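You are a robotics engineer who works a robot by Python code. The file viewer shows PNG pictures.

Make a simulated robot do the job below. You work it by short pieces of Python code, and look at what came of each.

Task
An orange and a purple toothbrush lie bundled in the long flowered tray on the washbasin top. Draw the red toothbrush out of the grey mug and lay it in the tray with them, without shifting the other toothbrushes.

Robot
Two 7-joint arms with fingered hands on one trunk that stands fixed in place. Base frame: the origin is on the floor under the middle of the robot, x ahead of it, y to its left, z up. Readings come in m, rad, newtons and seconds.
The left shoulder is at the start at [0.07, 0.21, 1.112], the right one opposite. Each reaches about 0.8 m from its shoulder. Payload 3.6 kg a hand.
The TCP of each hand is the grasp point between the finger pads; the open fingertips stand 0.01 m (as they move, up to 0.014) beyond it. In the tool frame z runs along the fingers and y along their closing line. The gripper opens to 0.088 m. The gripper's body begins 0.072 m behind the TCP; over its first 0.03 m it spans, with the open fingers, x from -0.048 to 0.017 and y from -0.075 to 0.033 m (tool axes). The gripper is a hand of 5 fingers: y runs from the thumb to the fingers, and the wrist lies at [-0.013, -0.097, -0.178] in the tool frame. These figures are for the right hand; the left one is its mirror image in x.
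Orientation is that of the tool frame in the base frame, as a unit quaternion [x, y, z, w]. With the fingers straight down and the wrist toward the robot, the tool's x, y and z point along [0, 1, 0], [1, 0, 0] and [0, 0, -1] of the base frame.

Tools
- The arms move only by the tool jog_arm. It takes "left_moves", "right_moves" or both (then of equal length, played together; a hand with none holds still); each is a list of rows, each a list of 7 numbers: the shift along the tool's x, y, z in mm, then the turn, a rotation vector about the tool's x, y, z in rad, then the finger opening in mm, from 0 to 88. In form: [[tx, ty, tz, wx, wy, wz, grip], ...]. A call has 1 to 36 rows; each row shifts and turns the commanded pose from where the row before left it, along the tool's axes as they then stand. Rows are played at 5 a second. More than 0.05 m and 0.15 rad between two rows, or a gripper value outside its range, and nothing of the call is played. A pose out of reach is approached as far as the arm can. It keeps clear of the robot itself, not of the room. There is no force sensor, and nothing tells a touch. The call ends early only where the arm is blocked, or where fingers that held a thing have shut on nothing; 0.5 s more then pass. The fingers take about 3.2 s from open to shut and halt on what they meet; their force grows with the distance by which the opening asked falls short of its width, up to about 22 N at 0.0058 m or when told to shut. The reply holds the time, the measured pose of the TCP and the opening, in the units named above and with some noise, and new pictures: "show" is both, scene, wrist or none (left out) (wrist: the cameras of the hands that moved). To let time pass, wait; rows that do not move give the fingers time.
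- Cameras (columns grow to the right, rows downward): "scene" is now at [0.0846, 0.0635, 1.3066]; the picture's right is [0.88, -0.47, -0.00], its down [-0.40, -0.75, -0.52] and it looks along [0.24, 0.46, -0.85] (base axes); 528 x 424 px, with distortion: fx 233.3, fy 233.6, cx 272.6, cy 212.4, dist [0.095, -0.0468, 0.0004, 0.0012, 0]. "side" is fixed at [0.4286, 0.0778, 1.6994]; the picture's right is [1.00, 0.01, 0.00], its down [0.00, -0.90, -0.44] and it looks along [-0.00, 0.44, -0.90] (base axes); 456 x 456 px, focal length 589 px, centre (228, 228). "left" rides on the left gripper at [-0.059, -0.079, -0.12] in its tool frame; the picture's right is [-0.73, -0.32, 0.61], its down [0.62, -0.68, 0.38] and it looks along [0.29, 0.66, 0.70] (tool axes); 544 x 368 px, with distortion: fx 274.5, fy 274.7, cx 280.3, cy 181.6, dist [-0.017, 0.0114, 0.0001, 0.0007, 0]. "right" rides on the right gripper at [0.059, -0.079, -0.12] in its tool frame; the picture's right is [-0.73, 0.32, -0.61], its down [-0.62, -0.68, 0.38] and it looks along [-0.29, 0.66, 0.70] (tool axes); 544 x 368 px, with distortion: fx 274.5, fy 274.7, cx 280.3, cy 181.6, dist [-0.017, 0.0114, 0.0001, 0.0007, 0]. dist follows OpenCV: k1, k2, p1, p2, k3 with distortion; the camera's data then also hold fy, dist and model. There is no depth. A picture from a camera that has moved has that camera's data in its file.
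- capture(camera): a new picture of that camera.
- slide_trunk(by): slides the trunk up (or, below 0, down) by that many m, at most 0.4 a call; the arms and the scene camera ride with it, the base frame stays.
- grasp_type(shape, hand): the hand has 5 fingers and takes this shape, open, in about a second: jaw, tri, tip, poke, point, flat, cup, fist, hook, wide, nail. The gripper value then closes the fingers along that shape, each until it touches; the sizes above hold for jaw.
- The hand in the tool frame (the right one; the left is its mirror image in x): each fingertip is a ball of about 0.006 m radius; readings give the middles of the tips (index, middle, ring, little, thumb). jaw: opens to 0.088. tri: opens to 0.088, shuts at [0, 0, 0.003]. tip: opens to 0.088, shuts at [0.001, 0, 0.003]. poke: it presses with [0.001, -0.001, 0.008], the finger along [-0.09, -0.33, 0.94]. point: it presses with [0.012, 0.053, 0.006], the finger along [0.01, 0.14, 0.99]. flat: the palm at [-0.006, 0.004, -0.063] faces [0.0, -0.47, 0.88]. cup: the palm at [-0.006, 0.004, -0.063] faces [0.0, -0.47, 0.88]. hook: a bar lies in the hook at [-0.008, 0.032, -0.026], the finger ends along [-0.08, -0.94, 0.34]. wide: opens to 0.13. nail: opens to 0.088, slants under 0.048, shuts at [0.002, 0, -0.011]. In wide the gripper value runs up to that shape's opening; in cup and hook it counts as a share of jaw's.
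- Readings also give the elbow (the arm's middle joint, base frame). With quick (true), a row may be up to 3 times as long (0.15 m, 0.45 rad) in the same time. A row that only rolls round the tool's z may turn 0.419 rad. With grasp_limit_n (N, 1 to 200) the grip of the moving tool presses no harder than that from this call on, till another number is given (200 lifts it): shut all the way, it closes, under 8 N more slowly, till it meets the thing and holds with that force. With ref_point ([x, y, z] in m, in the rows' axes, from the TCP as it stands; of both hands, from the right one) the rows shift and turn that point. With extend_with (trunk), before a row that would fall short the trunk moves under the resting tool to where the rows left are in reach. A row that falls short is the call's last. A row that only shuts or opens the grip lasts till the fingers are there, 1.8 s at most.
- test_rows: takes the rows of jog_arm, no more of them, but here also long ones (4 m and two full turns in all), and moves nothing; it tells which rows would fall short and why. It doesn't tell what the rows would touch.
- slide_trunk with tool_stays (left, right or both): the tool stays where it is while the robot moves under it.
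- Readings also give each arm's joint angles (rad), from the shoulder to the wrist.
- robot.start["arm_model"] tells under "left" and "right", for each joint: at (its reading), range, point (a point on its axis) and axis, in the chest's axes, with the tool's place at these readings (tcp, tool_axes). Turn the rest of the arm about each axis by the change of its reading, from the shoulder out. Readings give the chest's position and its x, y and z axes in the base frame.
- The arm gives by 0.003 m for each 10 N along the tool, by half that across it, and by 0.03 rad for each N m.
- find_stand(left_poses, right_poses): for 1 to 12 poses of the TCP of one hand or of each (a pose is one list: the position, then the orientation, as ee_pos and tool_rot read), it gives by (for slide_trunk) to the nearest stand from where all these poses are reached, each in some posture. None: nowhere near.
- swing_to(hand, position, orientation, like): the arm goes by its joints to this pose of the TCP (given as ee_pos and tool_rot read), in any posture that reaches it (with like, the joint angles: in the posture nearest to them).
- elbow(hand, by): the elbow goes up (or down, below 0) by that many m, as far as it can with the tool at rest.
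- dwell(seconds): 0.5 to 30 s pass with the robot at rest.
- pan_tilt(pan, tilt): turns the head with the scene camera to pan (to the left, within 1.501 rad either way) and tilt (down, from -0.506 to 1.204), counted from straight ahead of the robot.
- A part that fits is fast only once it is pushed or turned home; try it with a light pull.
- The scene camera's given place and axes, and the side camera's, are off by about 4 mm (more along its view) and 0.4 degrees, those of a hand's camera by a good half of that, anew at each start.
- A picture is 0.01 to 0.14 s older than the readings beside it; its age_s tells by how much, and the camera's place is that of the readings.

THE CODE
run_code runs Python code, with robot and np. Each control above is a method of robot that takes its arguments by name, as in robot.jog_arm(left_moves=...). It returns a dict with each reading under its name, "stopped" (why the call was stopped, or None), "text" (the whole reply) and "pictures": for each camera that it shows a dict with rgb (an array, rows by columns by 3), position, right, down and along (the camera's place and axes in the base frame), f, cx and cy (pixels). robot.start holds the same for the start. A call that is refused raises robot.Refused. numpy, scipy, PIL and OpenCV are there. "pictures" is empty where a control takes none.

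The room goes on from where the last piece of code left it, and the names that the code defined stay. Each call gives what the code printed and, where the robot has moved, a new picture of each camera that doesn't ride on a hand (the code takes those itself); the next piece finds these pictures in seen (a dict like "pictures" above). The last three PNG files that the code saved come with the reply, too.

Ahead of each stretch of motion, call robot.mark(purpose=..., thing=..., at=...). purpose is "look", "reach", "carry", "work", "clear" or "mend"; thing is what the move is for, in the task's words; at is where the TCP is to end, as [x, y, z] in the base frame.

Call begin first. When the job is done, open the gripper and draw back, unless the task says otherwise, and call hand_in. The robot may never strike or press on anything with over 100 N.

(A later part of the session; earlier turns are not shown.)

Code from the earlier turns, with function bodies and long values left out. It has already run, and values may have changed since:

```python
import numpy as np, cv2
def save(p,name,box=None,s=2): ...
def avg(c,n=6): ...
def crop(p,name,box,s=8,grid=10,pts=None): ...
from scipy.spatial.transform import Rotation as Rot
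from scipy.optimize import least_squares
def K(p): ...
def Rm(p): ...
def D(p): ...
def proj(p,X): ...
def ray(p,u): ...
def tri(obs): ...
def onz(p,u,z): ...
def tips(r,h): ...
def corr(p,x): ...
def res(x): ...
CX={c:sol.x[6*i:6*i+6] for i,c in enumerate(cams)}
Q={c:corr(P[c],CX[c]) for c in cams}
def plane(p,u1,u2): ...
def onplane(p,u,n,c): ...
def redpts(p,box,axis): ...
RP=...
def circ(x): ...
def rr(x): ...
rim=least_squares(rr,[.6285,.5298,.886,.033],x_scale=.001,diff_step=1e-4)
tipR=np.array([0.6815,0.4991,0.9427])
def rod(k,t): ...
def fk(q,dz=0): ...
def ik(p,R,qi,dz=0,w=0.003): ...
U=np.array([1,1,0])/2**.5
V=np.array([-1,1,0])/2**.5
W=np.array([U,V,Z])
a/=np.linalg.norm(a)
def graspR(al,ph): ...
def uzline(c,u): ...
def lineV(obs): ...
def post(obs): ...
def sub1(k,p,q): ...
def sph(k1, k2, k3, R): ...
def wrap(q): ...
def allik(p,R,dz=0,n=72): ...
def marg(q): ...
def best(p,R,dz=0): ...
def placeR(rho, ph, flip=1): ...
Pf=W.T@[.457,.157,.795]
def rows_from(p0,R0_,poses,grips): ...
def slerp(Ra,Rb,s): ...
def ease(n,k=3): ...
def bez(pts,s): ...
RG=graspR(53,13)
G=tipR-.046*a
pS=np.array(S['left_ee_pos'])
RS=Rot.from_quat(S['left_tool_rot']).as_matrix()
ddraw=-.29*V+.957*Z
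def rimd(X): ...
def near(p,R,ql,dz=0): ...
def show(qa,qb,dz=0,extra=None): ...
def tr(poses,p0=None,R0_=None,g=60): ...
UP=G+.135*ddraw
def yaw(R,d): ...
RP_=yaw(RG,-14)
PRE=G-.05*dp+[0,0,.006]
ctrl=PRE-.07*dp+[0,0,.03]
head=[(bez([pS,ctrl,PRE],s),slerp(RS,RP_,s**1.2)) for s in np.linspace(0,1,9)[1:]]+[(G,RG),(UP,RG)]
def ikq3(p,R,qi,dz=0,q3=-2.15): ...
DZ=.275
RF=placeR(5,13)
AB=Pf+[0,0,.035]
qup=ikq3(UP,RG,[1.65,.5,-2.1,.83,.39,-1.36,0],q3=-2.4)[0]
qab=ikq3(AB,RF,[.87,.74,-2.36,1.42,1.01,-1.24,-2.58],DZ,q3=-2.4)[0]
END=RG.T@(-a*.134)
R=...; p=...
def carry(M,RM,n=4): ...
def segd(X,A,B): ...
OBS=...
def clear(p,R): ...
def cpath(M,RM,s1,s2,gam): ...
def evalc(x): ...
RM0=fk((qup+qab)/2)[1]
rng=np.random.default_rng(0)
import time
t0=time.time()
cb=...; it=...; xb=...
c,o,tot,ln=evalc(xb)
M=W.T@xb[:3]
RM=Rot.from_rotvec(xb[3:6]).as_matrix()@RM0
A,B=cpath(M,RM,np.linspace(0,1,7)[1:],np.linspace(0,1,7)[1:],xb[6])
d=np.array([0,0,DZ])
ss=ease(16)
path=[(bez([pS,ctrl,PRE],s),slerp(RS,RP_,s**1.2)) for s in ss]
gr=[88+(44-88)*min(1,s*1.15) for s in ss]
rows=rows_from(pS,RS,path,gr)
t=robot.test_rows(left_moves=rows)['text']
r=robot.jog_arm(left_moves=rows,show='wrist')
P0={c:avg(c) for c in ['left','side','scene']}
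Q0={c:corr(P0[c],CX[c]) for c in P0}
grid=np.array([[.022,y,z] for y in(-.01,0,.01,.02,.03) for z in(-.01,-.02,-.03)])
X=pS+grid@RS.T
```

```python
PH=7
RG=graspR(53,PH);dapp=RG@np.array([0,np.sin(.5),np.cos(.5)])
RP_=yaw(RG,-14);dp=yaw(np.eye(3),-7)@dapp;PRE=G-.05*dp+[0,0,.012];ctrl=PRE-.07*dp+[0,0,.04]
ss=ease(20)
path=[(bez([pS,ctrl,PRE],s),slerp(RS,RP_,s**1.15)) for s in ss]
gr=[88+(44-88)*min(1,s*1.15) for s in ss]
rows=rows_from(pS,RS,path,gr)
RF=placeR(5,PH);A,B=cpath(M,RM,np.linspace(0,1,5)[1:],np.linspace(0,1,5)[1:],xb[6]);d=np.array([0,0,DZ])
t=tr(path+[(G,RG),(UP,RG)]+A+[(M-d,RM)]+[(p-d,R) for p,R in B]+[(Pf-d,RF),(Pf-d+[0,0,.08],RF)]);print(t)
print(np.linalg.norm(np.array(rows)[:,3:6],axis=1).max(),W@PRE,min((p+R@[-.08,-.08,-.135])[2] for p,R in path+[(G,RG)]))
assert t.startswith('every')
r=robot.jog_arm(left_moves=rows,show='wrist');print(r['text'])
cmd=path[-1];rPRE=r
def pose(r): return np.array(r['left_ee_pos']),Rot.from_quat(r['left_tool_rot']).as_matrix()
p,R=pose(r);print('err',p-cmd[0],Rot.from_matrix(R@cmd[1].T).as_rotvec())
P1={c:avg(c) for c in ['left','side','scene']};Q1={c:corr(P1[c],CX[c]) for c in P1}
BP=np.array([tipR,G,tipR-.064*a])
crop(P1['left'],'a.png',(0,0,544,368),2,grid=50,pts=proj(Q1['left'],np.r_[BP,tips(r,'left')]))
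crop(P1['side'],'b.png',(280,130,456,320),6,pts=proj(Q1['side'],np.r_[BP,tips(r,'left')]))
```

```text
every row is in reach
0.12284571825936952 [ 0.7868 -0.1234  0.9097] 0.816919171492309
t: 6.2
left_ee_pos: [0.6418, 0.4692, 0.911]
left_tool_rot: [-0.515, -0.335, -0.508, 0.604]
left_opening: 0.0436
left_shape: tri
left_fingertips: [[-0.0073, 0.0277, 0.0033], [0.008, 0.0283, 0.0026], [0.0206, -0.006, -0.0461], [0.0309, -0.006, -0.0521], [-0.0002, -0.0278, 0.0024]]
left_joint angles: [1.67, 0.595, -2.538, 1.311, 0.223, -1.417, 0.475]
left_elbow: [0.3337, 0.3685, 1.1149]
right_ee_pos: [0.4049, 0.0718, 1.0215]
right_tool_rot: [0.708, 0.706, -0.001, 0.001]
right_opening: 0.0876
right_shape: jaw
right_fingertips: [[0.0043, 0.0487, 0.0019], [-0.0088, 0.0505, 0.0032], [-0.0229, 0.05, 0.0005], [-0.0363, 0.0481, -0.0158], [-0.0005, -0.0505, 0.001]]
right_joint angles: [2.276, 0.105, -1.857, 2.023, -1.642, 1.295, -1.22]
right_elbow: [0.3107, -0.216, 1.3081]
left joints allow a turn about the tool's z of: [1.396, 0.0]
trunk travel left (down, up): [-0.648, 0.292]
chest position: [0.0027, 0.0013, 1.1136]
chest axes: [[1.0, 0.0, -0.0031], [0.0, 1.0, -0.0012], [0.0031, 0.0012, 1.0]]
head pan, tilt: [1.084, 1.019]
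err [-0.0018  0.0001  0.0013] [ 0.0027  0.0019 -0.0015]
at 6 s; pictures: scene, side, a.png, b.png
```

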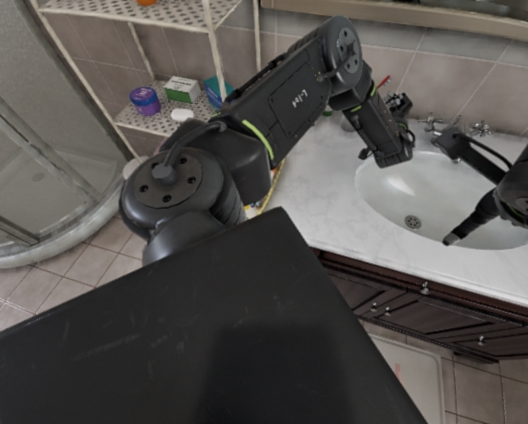

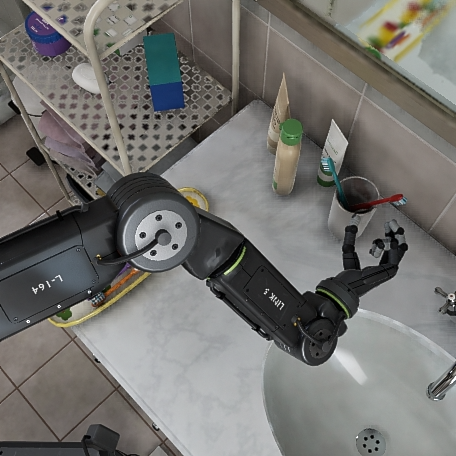

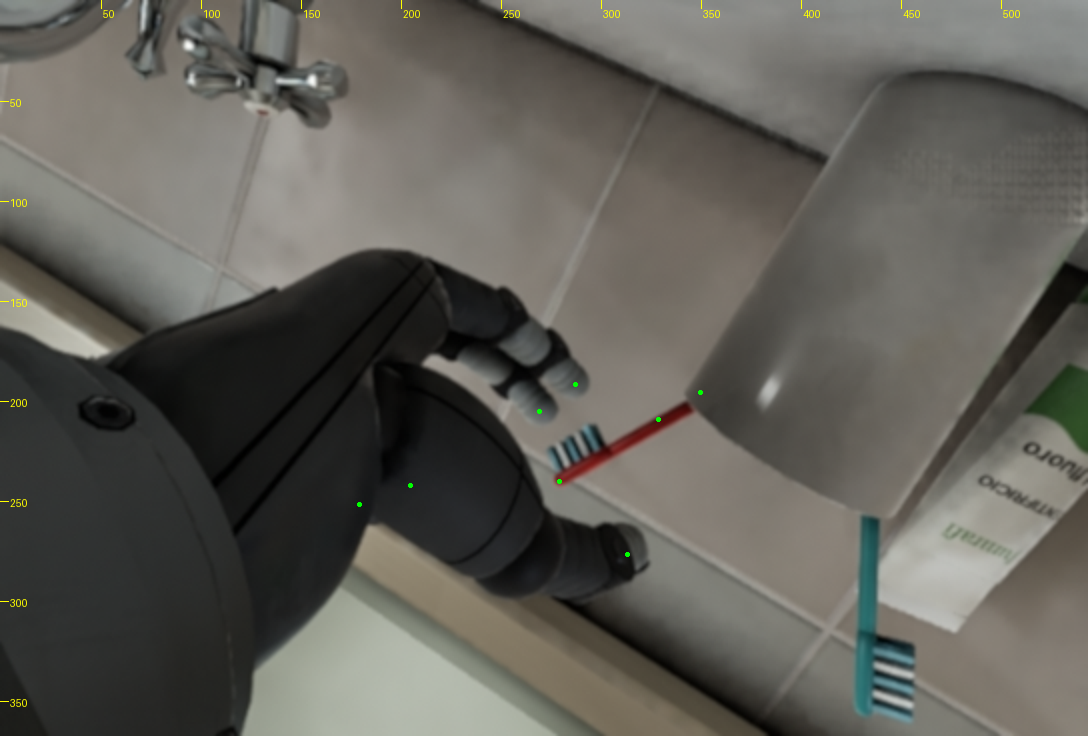

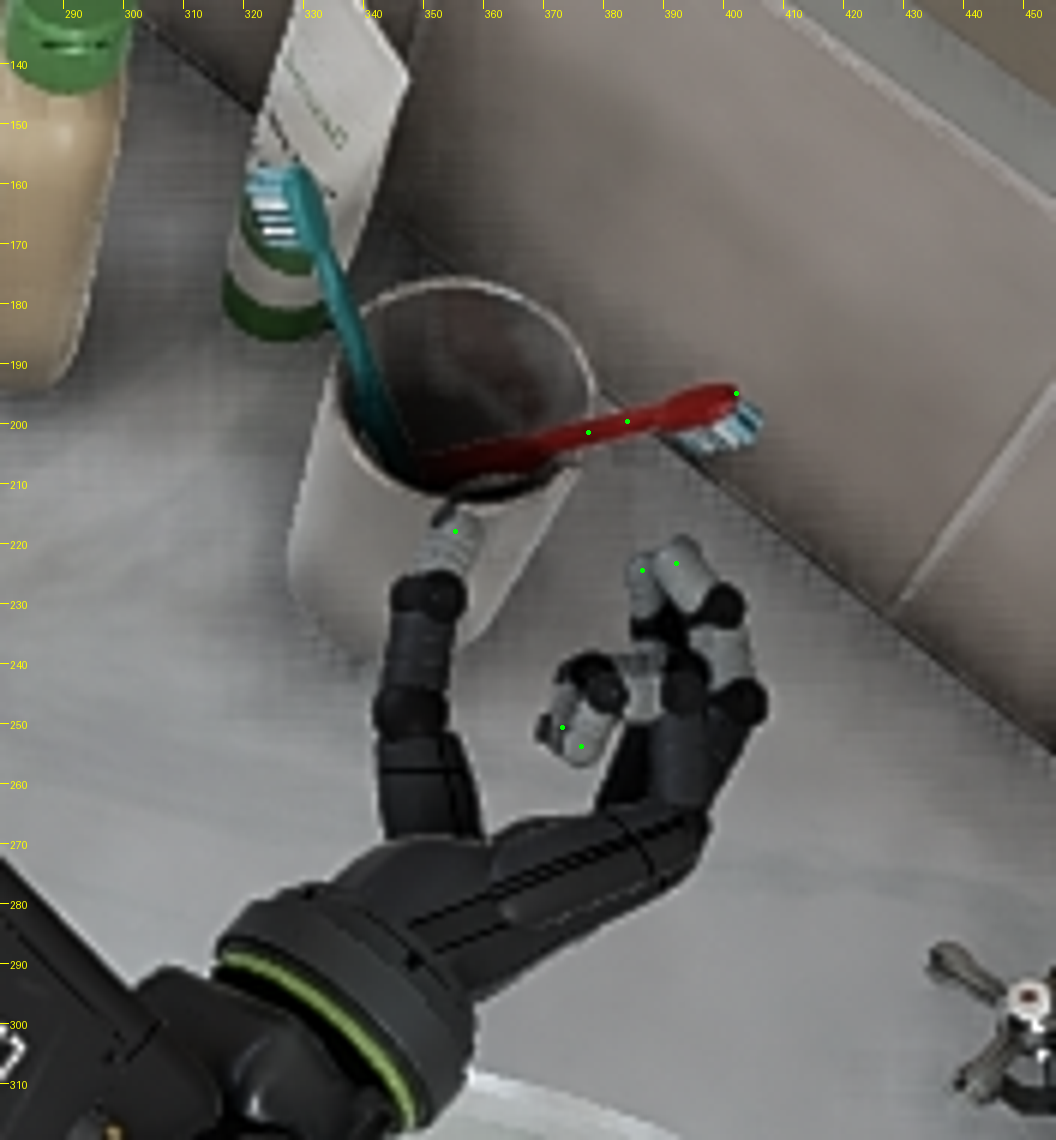

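```python
v=redpts(P1['left'],(306,195,343,232),0);print(v[0],v[-1])
obsL=[(Q['side'],RP['side'][:20],.4),(Q['scene'],RP['scene'],.4),(Q['left'],RP['left'],.6),(Q1['left'],v,.7)]
tipobs=[(Q['side'],(402.3,194.8),.6),(Q['scene'],(389.7,74.3),.7),(Q['left'],(236.4,122.3),.8),(Q1['left'],(277.3,241.8),1.)]
def fl(x):
    T=x[:3];ax=W.T@np.array([x[3],x[4],1]);ax/=np.linalg.norm(ax);o=[]
    for q,pts,sg in obsL:
        u=proj(q,np.array([T,T-.07*ax]));dd_=u[1]-u[0];n=np.array([dd_[1],-dd_[0]])/np.linalg.norm(dd_)
        o+=list((pts-u[0])@n/sg*np.sqrt(3/len(pts)))
    for q,u,sg in tipobs: o+=list((proj(q,T)[0]-u)/sg)
    return np.array(o)
s=least_squares(fl,np.r_[tipR,0,-.5],x_scale=[.001]*3+[.02]*2);print(s.x,np.sqrt(np.diag(np.linalg.inv(s.jac.T@s.jac))),s.cost)
tip2=s.x[:3];a2=W.T@np.array([s.x[3],s.x[4],1]);a2/=np.linalg.norm(a2);print(W@tip2,W@a2,W@(tip2-.046*a2),W@G)
for t_ in [.03,.046,.06,.065,.07,.18]:
    X=tip2-t_*a2;print(t_,W@X,np.linalg.norm(X[:2]-rim.x[:2]))
crop(P1['left'],'a.png',(255,165,375,265),9,pts=proj(Q1['left'],np.r_[[tip2-t_*a2 for t_ in np.arange(0,.071,.01)],circ(rim.x)[::12],tips(r,'left')]))
```

```text
[306.     225.0749] [342.     205.4022]
[ 0.681   0.4983  0.9439  0.0714 -0.5364] [0.0006 0.0005 0.0006 0.0231 0.0137] 2.5524814466350536
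[ 0.8339 -0.1292  0.9439] [ 0.0628 -0.4718  0.8795] [ 0.831  -0.1075  0.9035] [ 0.8343 -0.1082  0.9017]
0.03 [ 0.832  -0.115   0.9176] 0.047212183779417896
0.046 [ 0.831  -0.1075  0.9035] 0.03966740520288786
0.06 [ 0.8301 -0.1009  0.8912] 0.03309217563839387
0.065 [ 0.8298 -0.0985  0.8868] 0.03075306309807527
0.07 [ 0.8295 -0.0962  0.8824] 0.028420695457123883
0.18 [ 0.8226 -0.0443  0.7856] 0.025237774563262042
at 6 s; pictures: a.png
```

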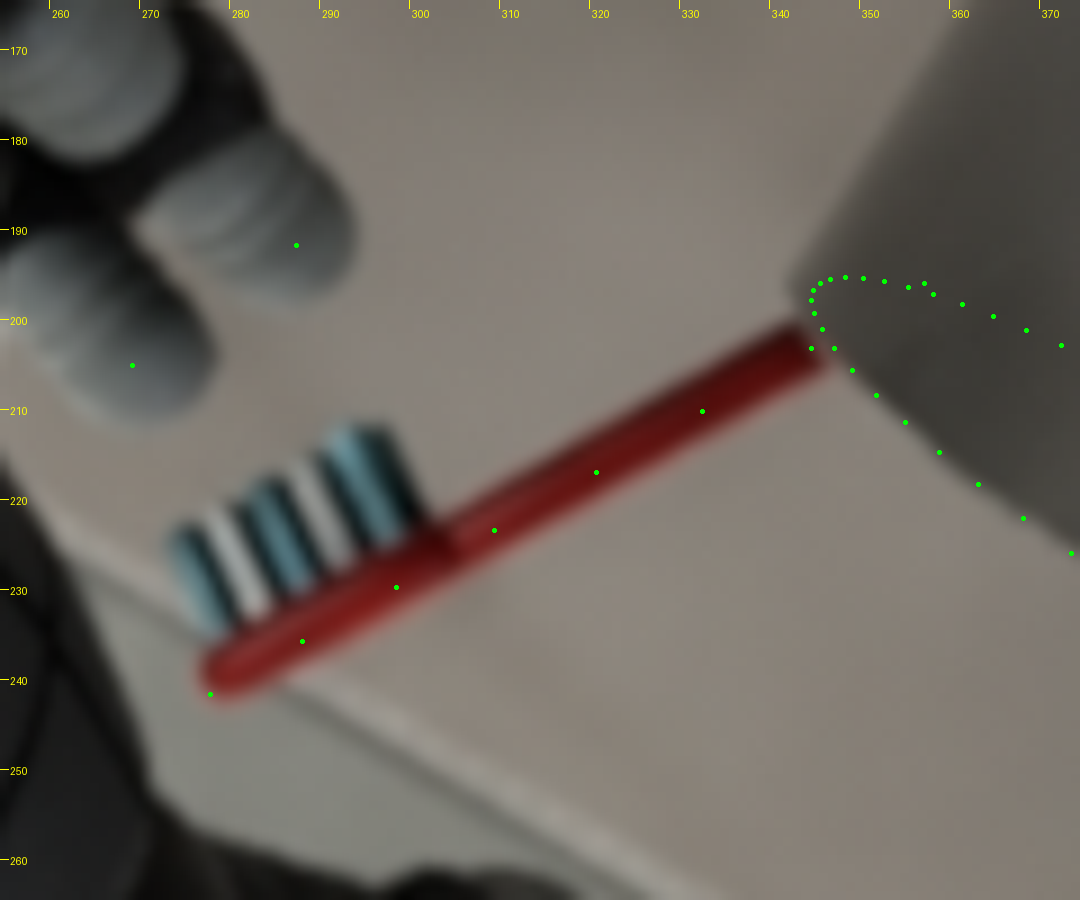

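```python
a=W.T@np.array([.04,-.472,.88]);a/=np.linalg.norm(a);tipR=W.T@np.array([.834,-.1295,.9435])
wv=U-a*(a@U);wv/=np.linalg.norm(wv);b=np.cross(wv,a)
G=tipR-.042*a;RG=graspR(53,PH);print(W@G,W@RG)
for nm,t_ in [('index shut',[-.007,.009,.003]),('thumb shut',[0,-.009,.003])]: print(nm,rimd(G+RG@t_))
ss=ease(8,2)
path=[(cmd[0]+(G-cmd[0])*s,slerp(cmd[1],RG,s**1.2)) for s in ss]
gr=[44+(28-44)*s**2 for s in ss]
UP=G+.135*ddraw
t=tr(path+[(UP,RG)],*cmd);print(t);assert t.startswith('every')
r=robot.jog_arm(left_moves=rows_from(*cmd,path,gr));cmd=path[-1];rG=r
def rep(r):
    p,R=pose(r);print(r['stopped'],'pos',W@p,'err',W@(p-cmd[0]),W@Rot.from_matrix(R@cmd[1].T).as_rotvec(),'open',r['left_opening'],'q',r['left_joint angles'],'\ntips',r['left_fingertips'],r['chest position'])
rep(r)
P2={c:avg(c) for c in ['left','side']};Q2={c:corr(P2[c],CX[c]) for c in P2}
p,R=pose(r)
BP=np.array([tipR,p,tipR-.06*a])
crop(P2['left'],'a.png',(200,160,360,300),7,pts=proj(Q2['left'],np.r_[BP,tips(r,'left')]))
crop(P2['side'],'b.png',(330,160,430,250),11,pts=proj(Q2['side'],np.r_[BP,tips(r,'left')]))
```

```text
[ 0.8323 -0.1097  0.9065] [[ 0.113   0.798   0.592 ]
 [-0.3816 -0.5152  0.7674]
 [ 0.9174 -0.3126  0.2463]]
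index shut 0.016491609264151587
thumb shut 0.024589827772820132
every row is in reach
None pos [ 0.8295 -0.1088  0.9085] err [-0.0028  0.0008  0.002 ] [ 0.0008 -0.001  -0.0013] open 0.0261 q [1.442, 0.487, -2.258, 0.773, 0.321, -1.325, 0.206] 
tips [[-0.0067, 0.0193, 0.003], [0.0081, 0.0189, 0.003], [0.021, -0.0056, -0.046], [0.0312, -0.0073, -0.0511], [-0.0006, -0.021, 0.0028]] [0.0031, 0.0018, 1.1108]
at 8 s; pictures: scene, side, a.png, b.png
```

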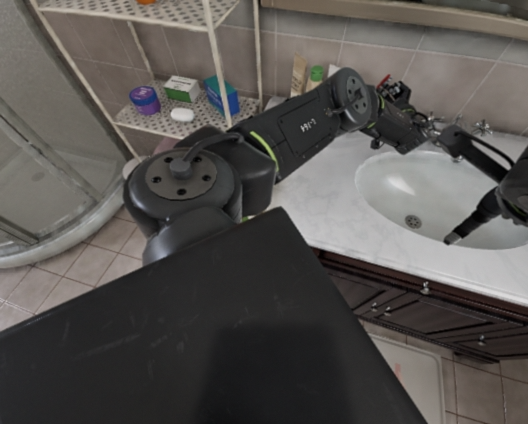

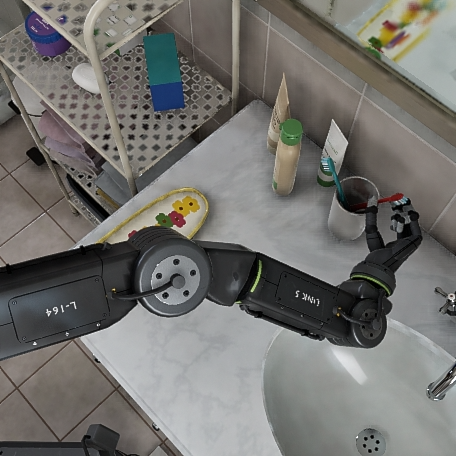

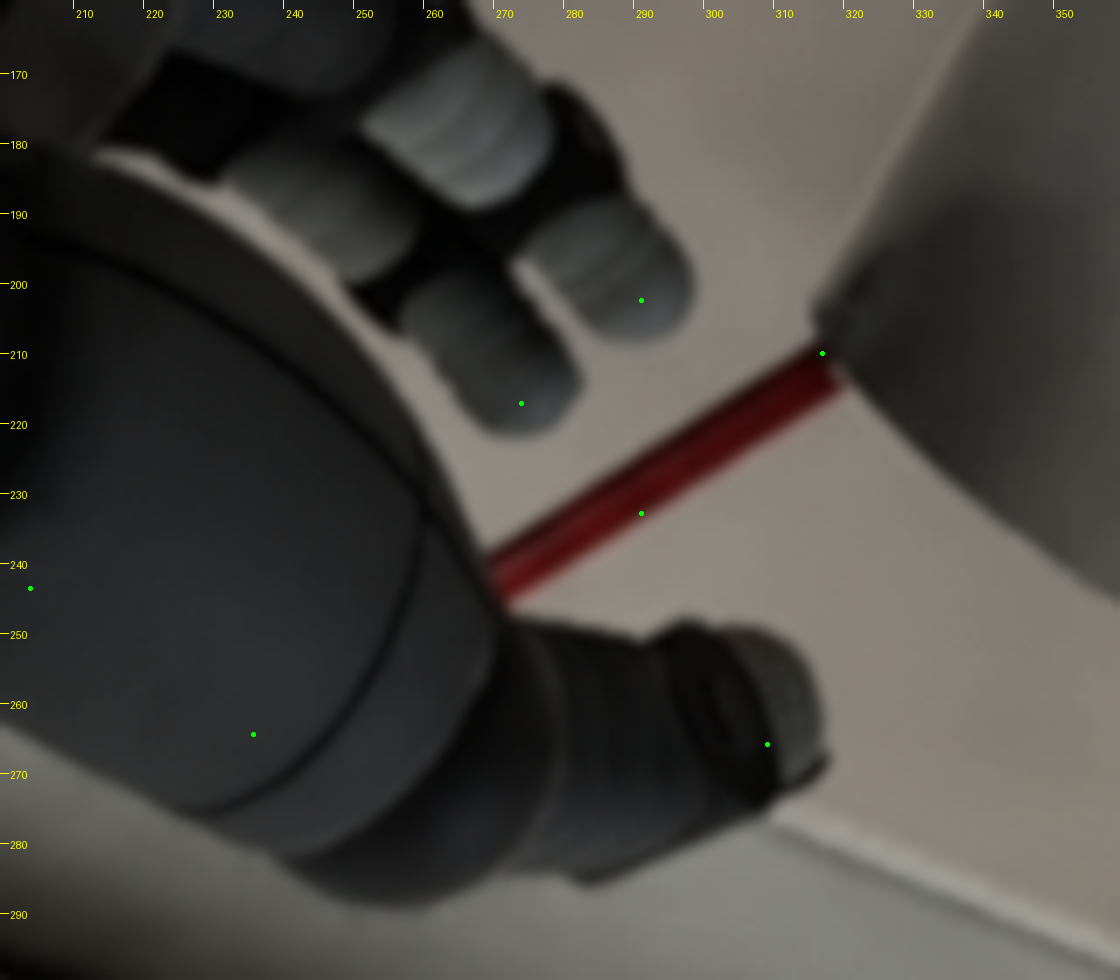

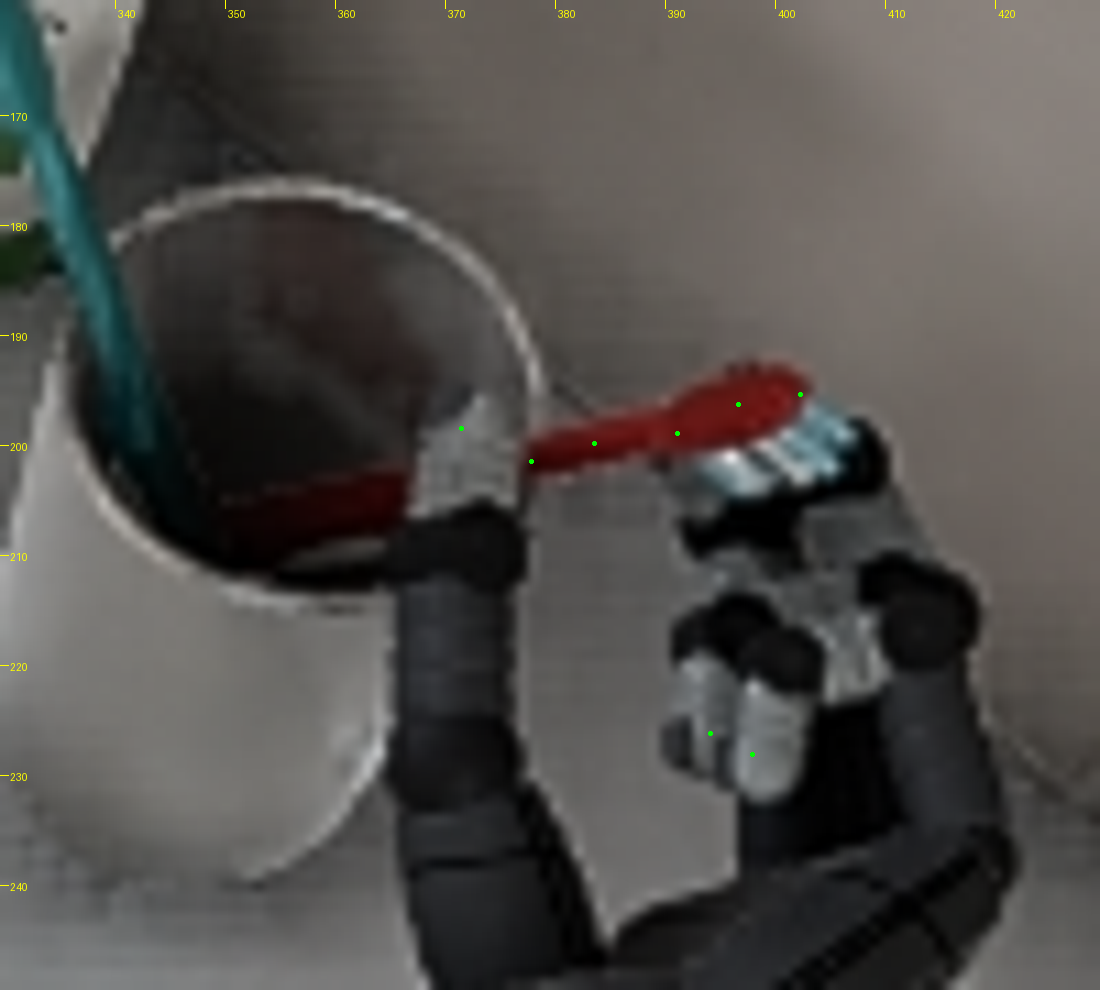

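```python
def fitplane(q,pts):
    d=np.array([ray(q,u) for u in pts]);return np.linalg.svd(d)[2][2],q['position']
def intool(planes,p,R,x):
    A=np.array([R.T@n for n,c in planes]);B=np.array([n@(c-p) for n,c in planes])-A[:,0]*x
    return np.linalg.lstsq(A[:,1:],B,rcond=None)[0]*1000
v=redpts(P2['left'],(273,205,314,250),0)
for ol,os_ in [((0,0),(0,0)),((.5,3),(0,0)),((.5,3),(-.7,.3))]:
    pl=[fitplane(Q2['left'],v+ol),fitplane(Q['side'],RP['side'][:20]+os_)]
    print([R.T@n for n,c in pl],[intool(pl,p,R,x).round(1) for x in(-.007,0,.008)])
print(R.T@(G-p)*1000)
```

```text
[array([-0.0806,  0.8497, -0.521 ]), array([-0.1217,  0.1762, -0.9768])] [array([1.1, 0.5]), array([ 1.2, -0.4]), array([ 1.4, -1.3])]
[array([-0.0775,  0.8548, -0.5131]), array([-0.1217,  0.1762, -0.9768])] [array([-1. ,  0.1]), array([-0.8, -0.8]), array([-0.7, -1.7])]
[array([-0.0775,  0.8548, -0.5131]), array([-0.1215,  0.1761, -0.9768])] [array([-1.1, -0.1]), array([-1., -1.]), array([-0.8, -1.9])]
[-1.1833  3.2955  0.5321]
at 8 s; pictures: none, as the robot has not moved
```

```python
path=[(cmd[0]+RG@[0,0,-.0013],RG)]
r=robot.jog_arm(left_moves=rows_from(*cmd,path,[20])+[[0,0,0,0,0,0,0]],grasp_limit_n=12);cmd=path[-1];rep(r)
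def look(r,lb=(200,160,360,300),sb=(330,160,430,250),ls=7,ss_=11,pts=None):
    Pn={c:avg(c) for c in ['left','side']};Qn={c:corr(Pn[c],CX[c]) for c in Pn}
    X=tips(r,'left')[[0,1,4]] if pts is None else pts
    crop(Pn['left'],'a.png',lb,ls,grid=10 if ls>4 else 50,pts=proj(Qn['left'],X))
    crop(Pn['side'],'b.png',sb,ss_,pts=proj(Qn['side'],X))
    return Qn
Q3=look(r,sb=(315,150,425,250),ss_=10)
```

```text
None pos [ 0.8305 -0.1102  0.9076] err [-0.0011  0.0004  0.0014] [ 0.0008 -0.001  -0.0013] open 0.0007 q [1.44, 0.485, -2.257, 0.773, 0.321, -1.325, 0.206] 
tips [[-0.0079, 0.0028, 0.0014], [0.0083, 0.0026, 0.0009], [0.0216, -0.006, -0.0513], [0.03, -0.0075, -0.0562], [0.0004, -0.0024, -0.0002]] [0.003, 0.0018, 1.1108]
at 11 s; pictures: scene, side, a.png, b.png
```

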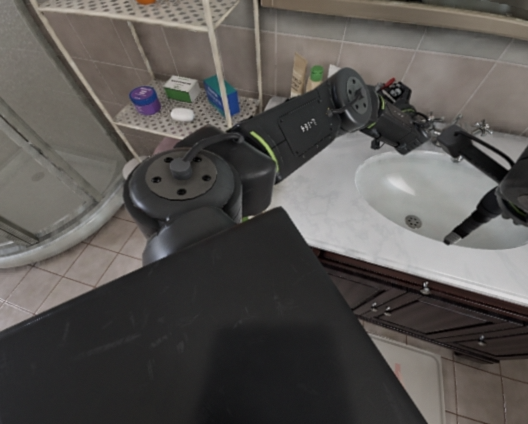

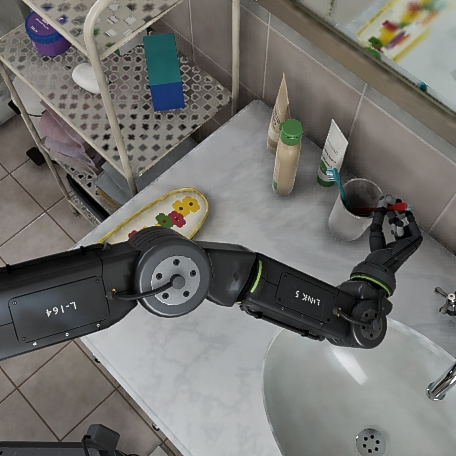

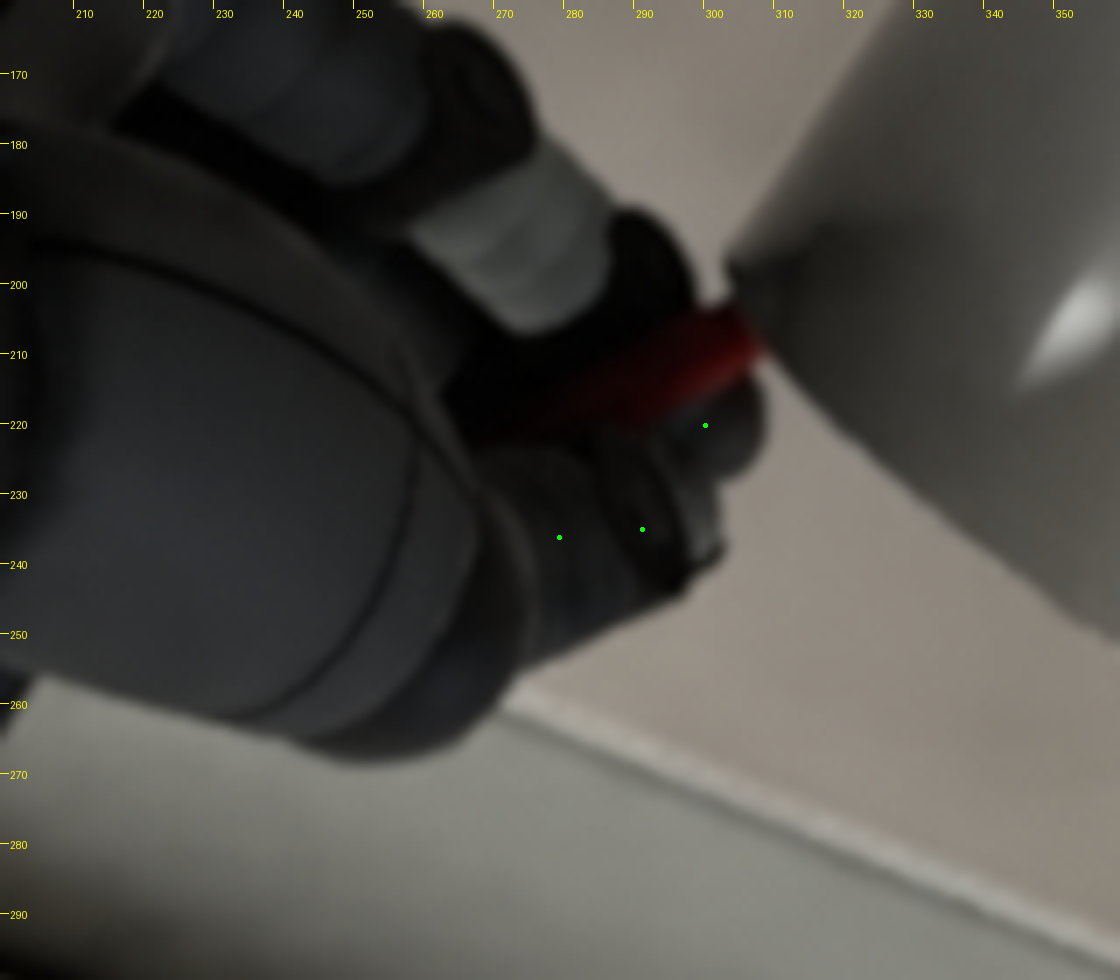

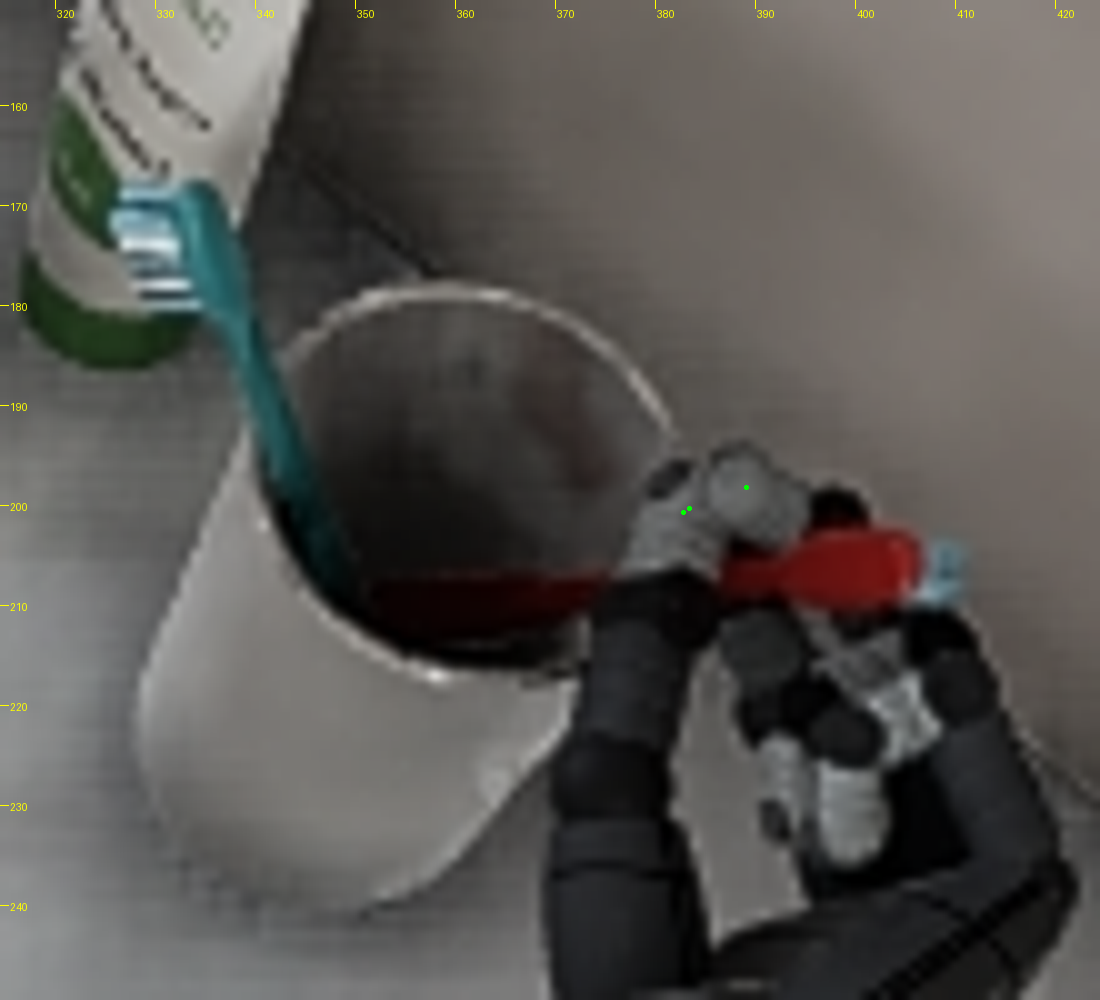

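```python
p,R=pose(r)
vs=np.r_[redpts(Q3['side'],(372,200,376,215),0),redpts(Q3['side'],(387,198,405,215),0)];print(vs)
vl=np.array([(304.5,207.7),(297,212.2),(289,216.5)])
pl=[fitplane(Q3['left'],vl+[.5,2]),fitplane(Q3['side'],vs)]
print([intool(pl,p,R,x).round(1) for x in(-.02,-.007,0,.008,.04)])
print('teal',W@onz(Q3['side'],(333.5,168),.946))
print('rim',W@onz(Q3['side'],(361,198),.887),W@onz(Q['side'],(356.6,195.4),.8855))
print('base',W@onz(Q3['side'],(347,241),.78),W@onz(Q['side'],(346,239.5),.78))
save(np.vstack([P2['left']['rgb'],Q3['left']['rgb']]),'a.png',None,1.6)
g=lambda im:(255*(im/255.)**.55).astype(np.uint8)
crop(dict(rgb=g(Q3['left']['rgb'])),'b.png',(230,160,330,270),10)
crop(dict(rgb=g(Q3['side']['rgb'])),'c.png',(355,180,430,250),14)
```

```text
[[372.     208.6197]
 [373.     208.2034]
 [374.     207.6429]
 [387.     207.299 ]
 [388.     207.2446]
 [389.     207.1046]
 [390.     207.    ]
 [391.     206.9717]
 [392.     206.9331]
 [393.     206.9043]
 [394.     206.7674]
 [395.     206.5508]
 [396.     206.3753]
 [397.     206.2541]
 [398.     206.227 ]
 [399.     206.23  ]
 [400.     206.1924]
 [401.     206.1679]
 [402.     206.1754]
 [403.     206.1676]
 [404.     206.0231]]
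[array([ 0.2, -6.6]), array([ 0.7, -9.4]), array([  0.9, -11. ]), array([  1.2, -12.7]), array([  2.2, -19.7])]
teal [ 0.7963 -0.0289  0.946 ]
rim [ 0.8198 -0.0781  0.887 ] [ 0.8193 -0.0699  0.8855]
base [ 0.7988 -0.0929  0.78  ] [ 0.7997 -0.0898  0.78  ]
at 11 s; pictures: a.png, b.png, c.png
```

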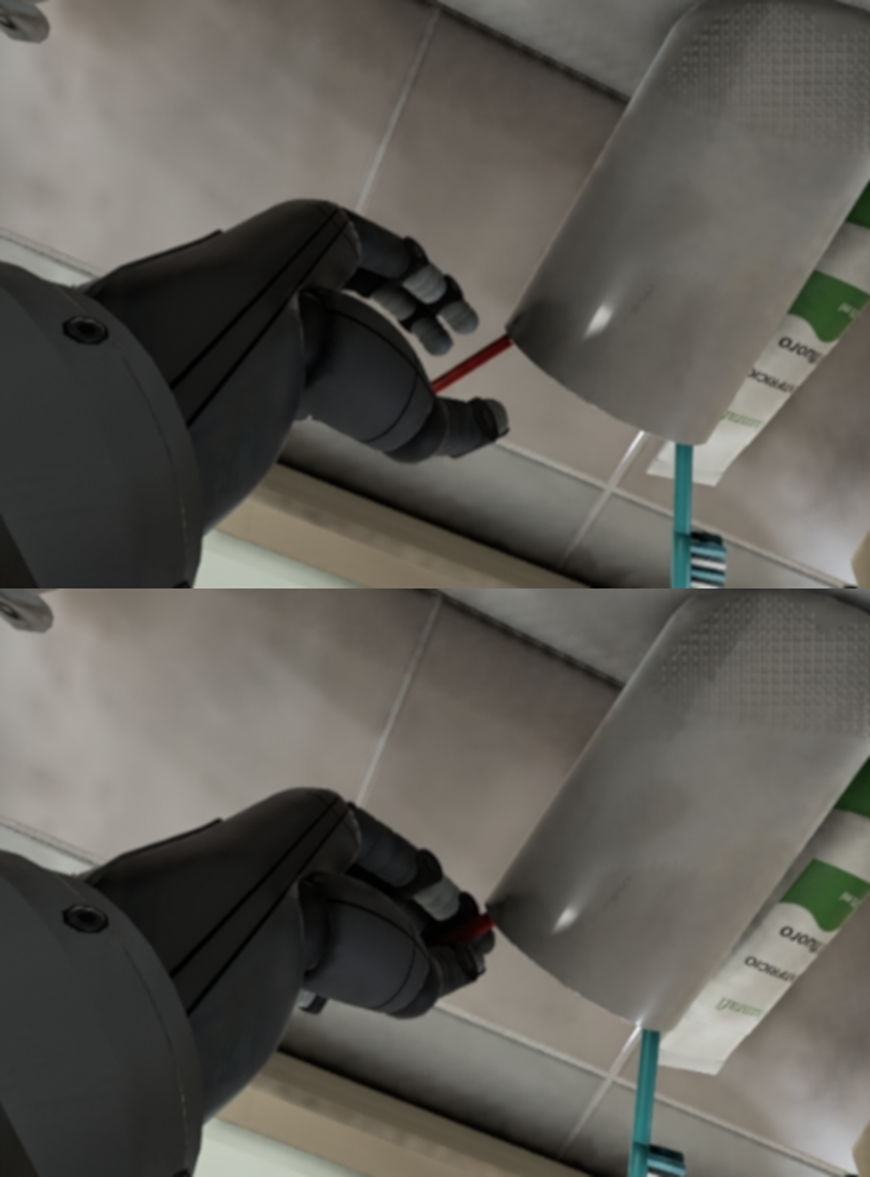

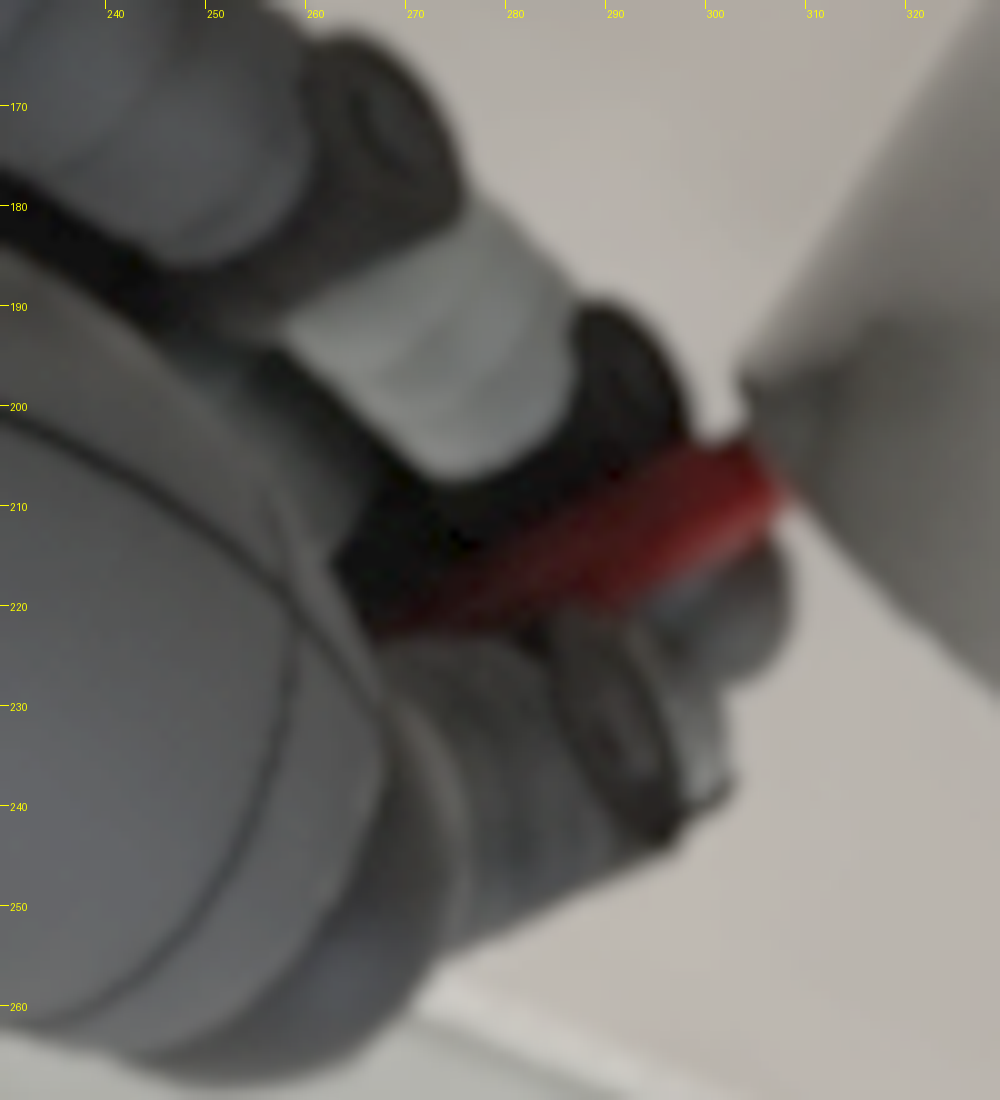

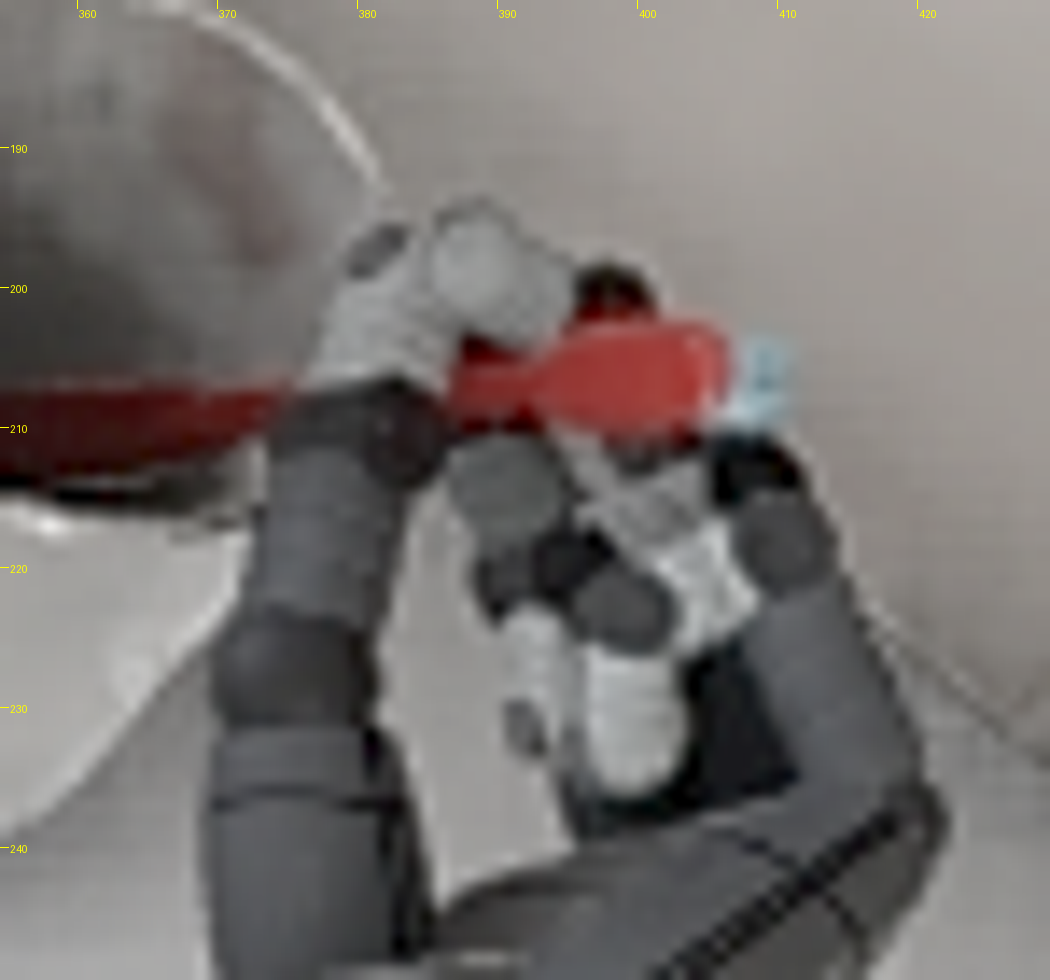

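```python
tgt=cmd[0]+RG@[0,0,.011]+.001*V
robot.mark(purpose='mend',thing='red toothbrush',at=[float(x) for x in tgt])
path=[(cmd[0]+(tgt-cmd[0])*s,RG) for s in ease(5,1)]
rows=rows_from(*cmd,path,[0]*5)+[[0,0,0,0,0,0,22]]
r=robot.jog_arm(left_moves=rows);print(r['text'][:200]);cmd=path[-1];rep(r)
Q4=look(r,lb=(200,100,520,368),ls=3,sb=(315,150,425,250),ss_=10,pts=np.r_[tips(r,'left')[[0,1,4]],circ(rim.x)[::30],[[.579,.5624,.941]],[tipR]])
```

```text
t: 12.8
left_ee_pos: [0.6627, 0.5194, 0.9089]
left_tool_rot: [-0.475, -0.388, -0.418, 0.67]
left_opening: 0.0217
left_shape: tri
left_fingertips: [[-0.0067, 0.0163, 0.0029], [0.0066, 0.0179, 0.0046], 
None pos [ 0.8359 -0.1013  0.9089] err [-0.0022 -0.0001 -0.    ] [ 0.0008 -0.001  -0.0013] open 0.0217 q [1.447, 0.51, -2.258, 0.784, 0.311, -1.312, 0.208] 
tips [[-0.0067, 0.0163, 0.0029], [0.0066, 0.0179, 0.0046], [0.0205, -0.0057, -0.047], [0.0303, -0.0072, -0.0517], [-0.0001, -0.0183, 0.0017]] [0.0032, 0.0019, 1.1108]
at 13 s; pictures: scene, side, a.png, b.png
```

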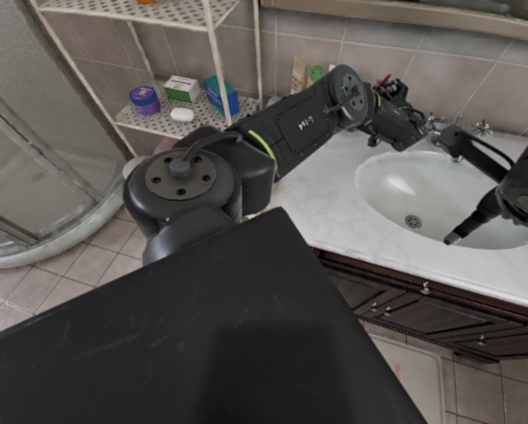

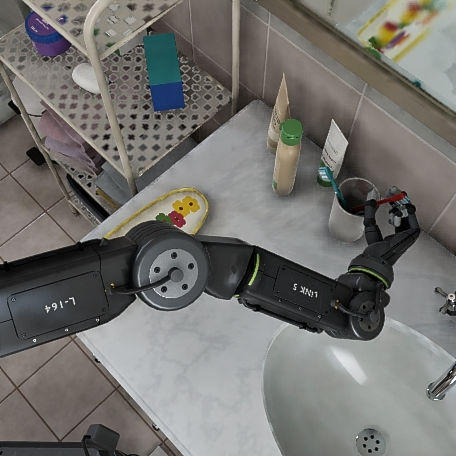

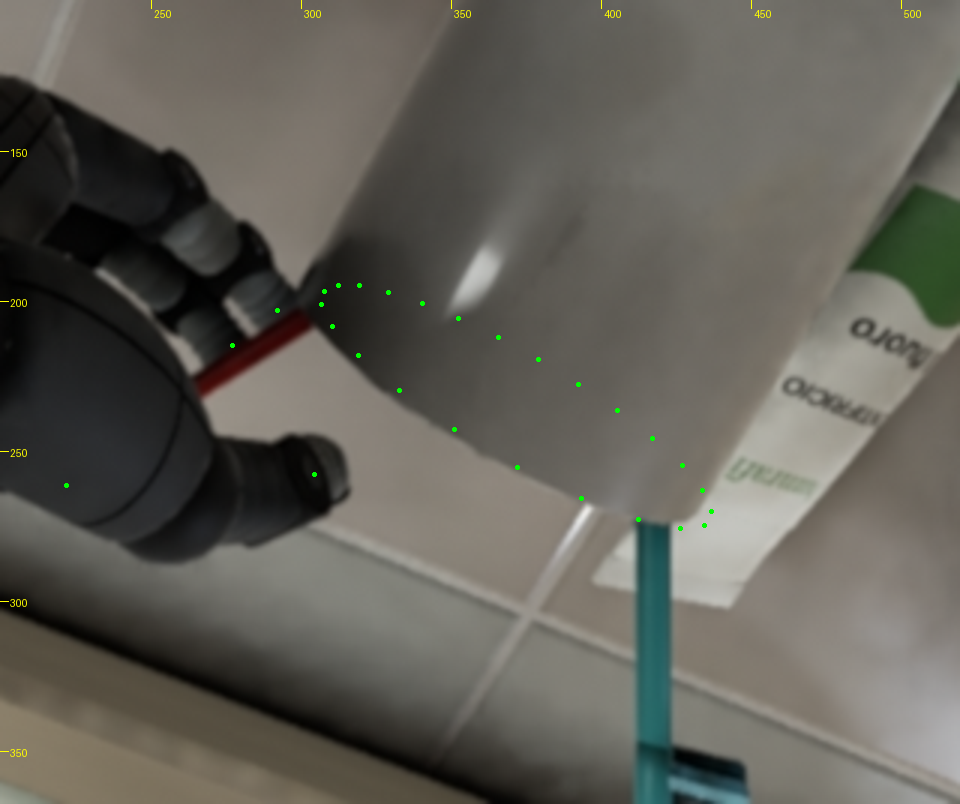

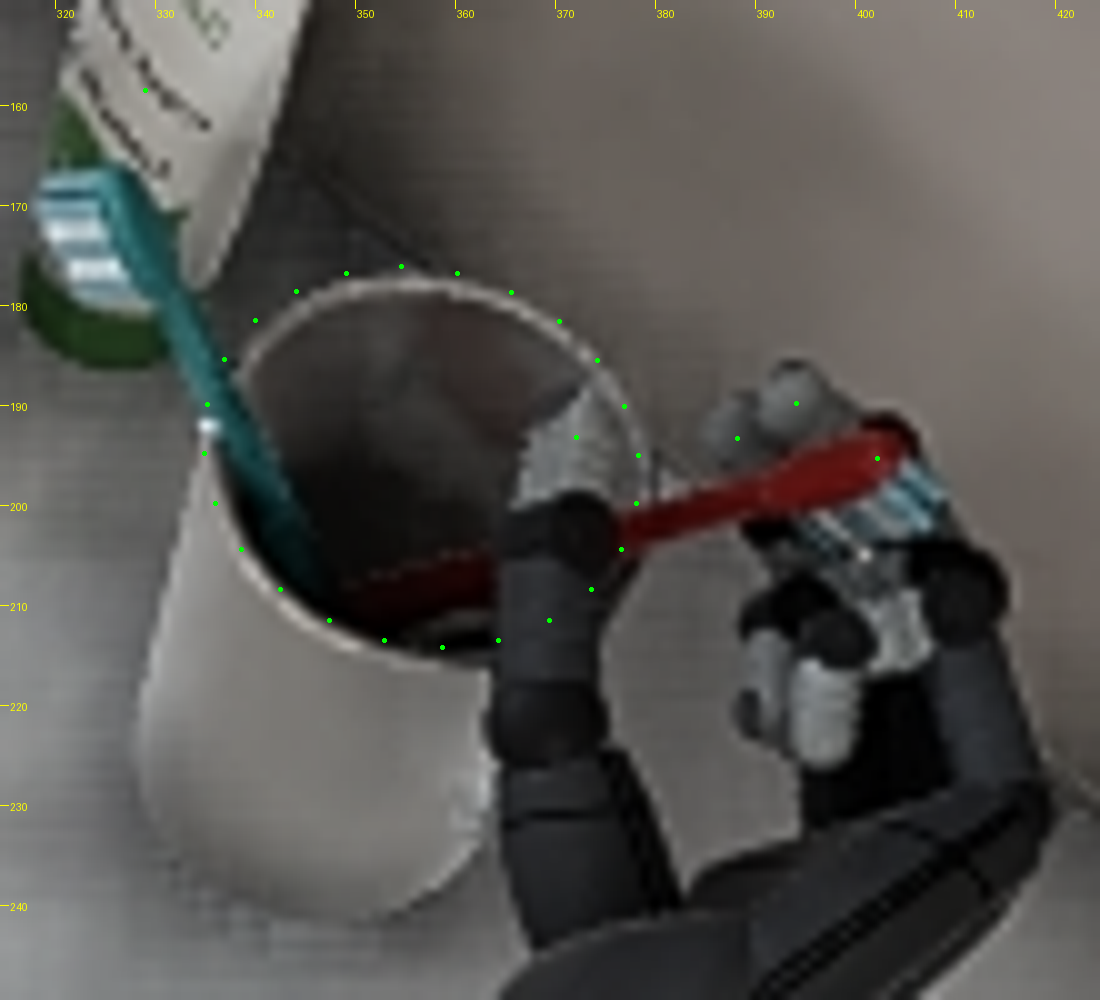

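```python
p,R=pose(r);r4=r
vs=redpts(Q4['side'],(378,188,403,208),0)
vl=redpts(dict(rgb=g(Q4['left']['rgb'])),(270,198,297,236),0);print(vl[[0,-1]],vs[[0,-1]])
OL=np.array([.8,2.])
PL4=[fitplane(Q4['left'],vl+OL),fitplane(Q4['side'],vs)]
print([intool(PL4,p,R,x).round(1) for x in(-.02,-.007,0,.008,.04)])
a4=np.cross(PL4[0][0],PL4[1][0]);a4*=np.sign(a4[2])/np.linalg.norm(a4)
X0=p+R@np.r_[0,intool(PL4,p,R,0)/1000]
ts=np.linspace(.03,.06,301);tt=ts[np.linalg.norm(proj(Q4['side'],X0+np.outer(ts,a4))-(404.6,193.6),axis=1).argmin()]
tip4=X0+tt*a4;print(W@a4,W@X0,W@tip4,tt)
w4=U-a4*(a4@U);w4/=np.linalg.norm(w4);b4=np.cross(w4,a4)
for ro in [-20,-10,0,10,20]:
    bb=b4*np.cos(np.radians(ro))+w4*np.sin(np.radians(ro));u=proj(Q4['side'],np.array([tip4-.005*a4,tip4-.005*a4+.013*bb]));print(ro,u[0].round(1),u[1].round(1),(u[1]-u[0]).round(1))
crop(dict(rgb=g(Q4['left']['rgb'])),'a.png',(240,170,330,280),9,pts=vl)
crop(dict(rgb=Q4['side']['rgb']),'b.png',(372,180,422,215),20,grid=5)
```

```text
[[270.     226.0348]
 [296.     209.2832]] [[378.     202.6094]
 [402.     195.2318]]
[array([-0.4, -9. ]), array([  0.5, -10. ]), array([  1. , -10.5]), array([  1.5, -11.2]), array([  3.8, -13.6])]
[ 0.1215 -0.4751  0.8715] [ 0.8304 -0.1099  0.906 ] [ 0.836  -0.1318  0.9462] 0.0461
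-20 [402.5 195.3] [405.6 203.6] [3.1 8.3]
-10 [402.5 195.3] [406.7 203. ] [4.1 7.7]
0 [402.5 195.3] [407.6 202.2] [5.  6.9]
10 [402.5 195.3] [408.3 201.2] [5.8 5.9]
20 [402.5 195.3] [408.9 200. ] [6.4 4.7]
at 13 s; pictures: a.png, b.png
```

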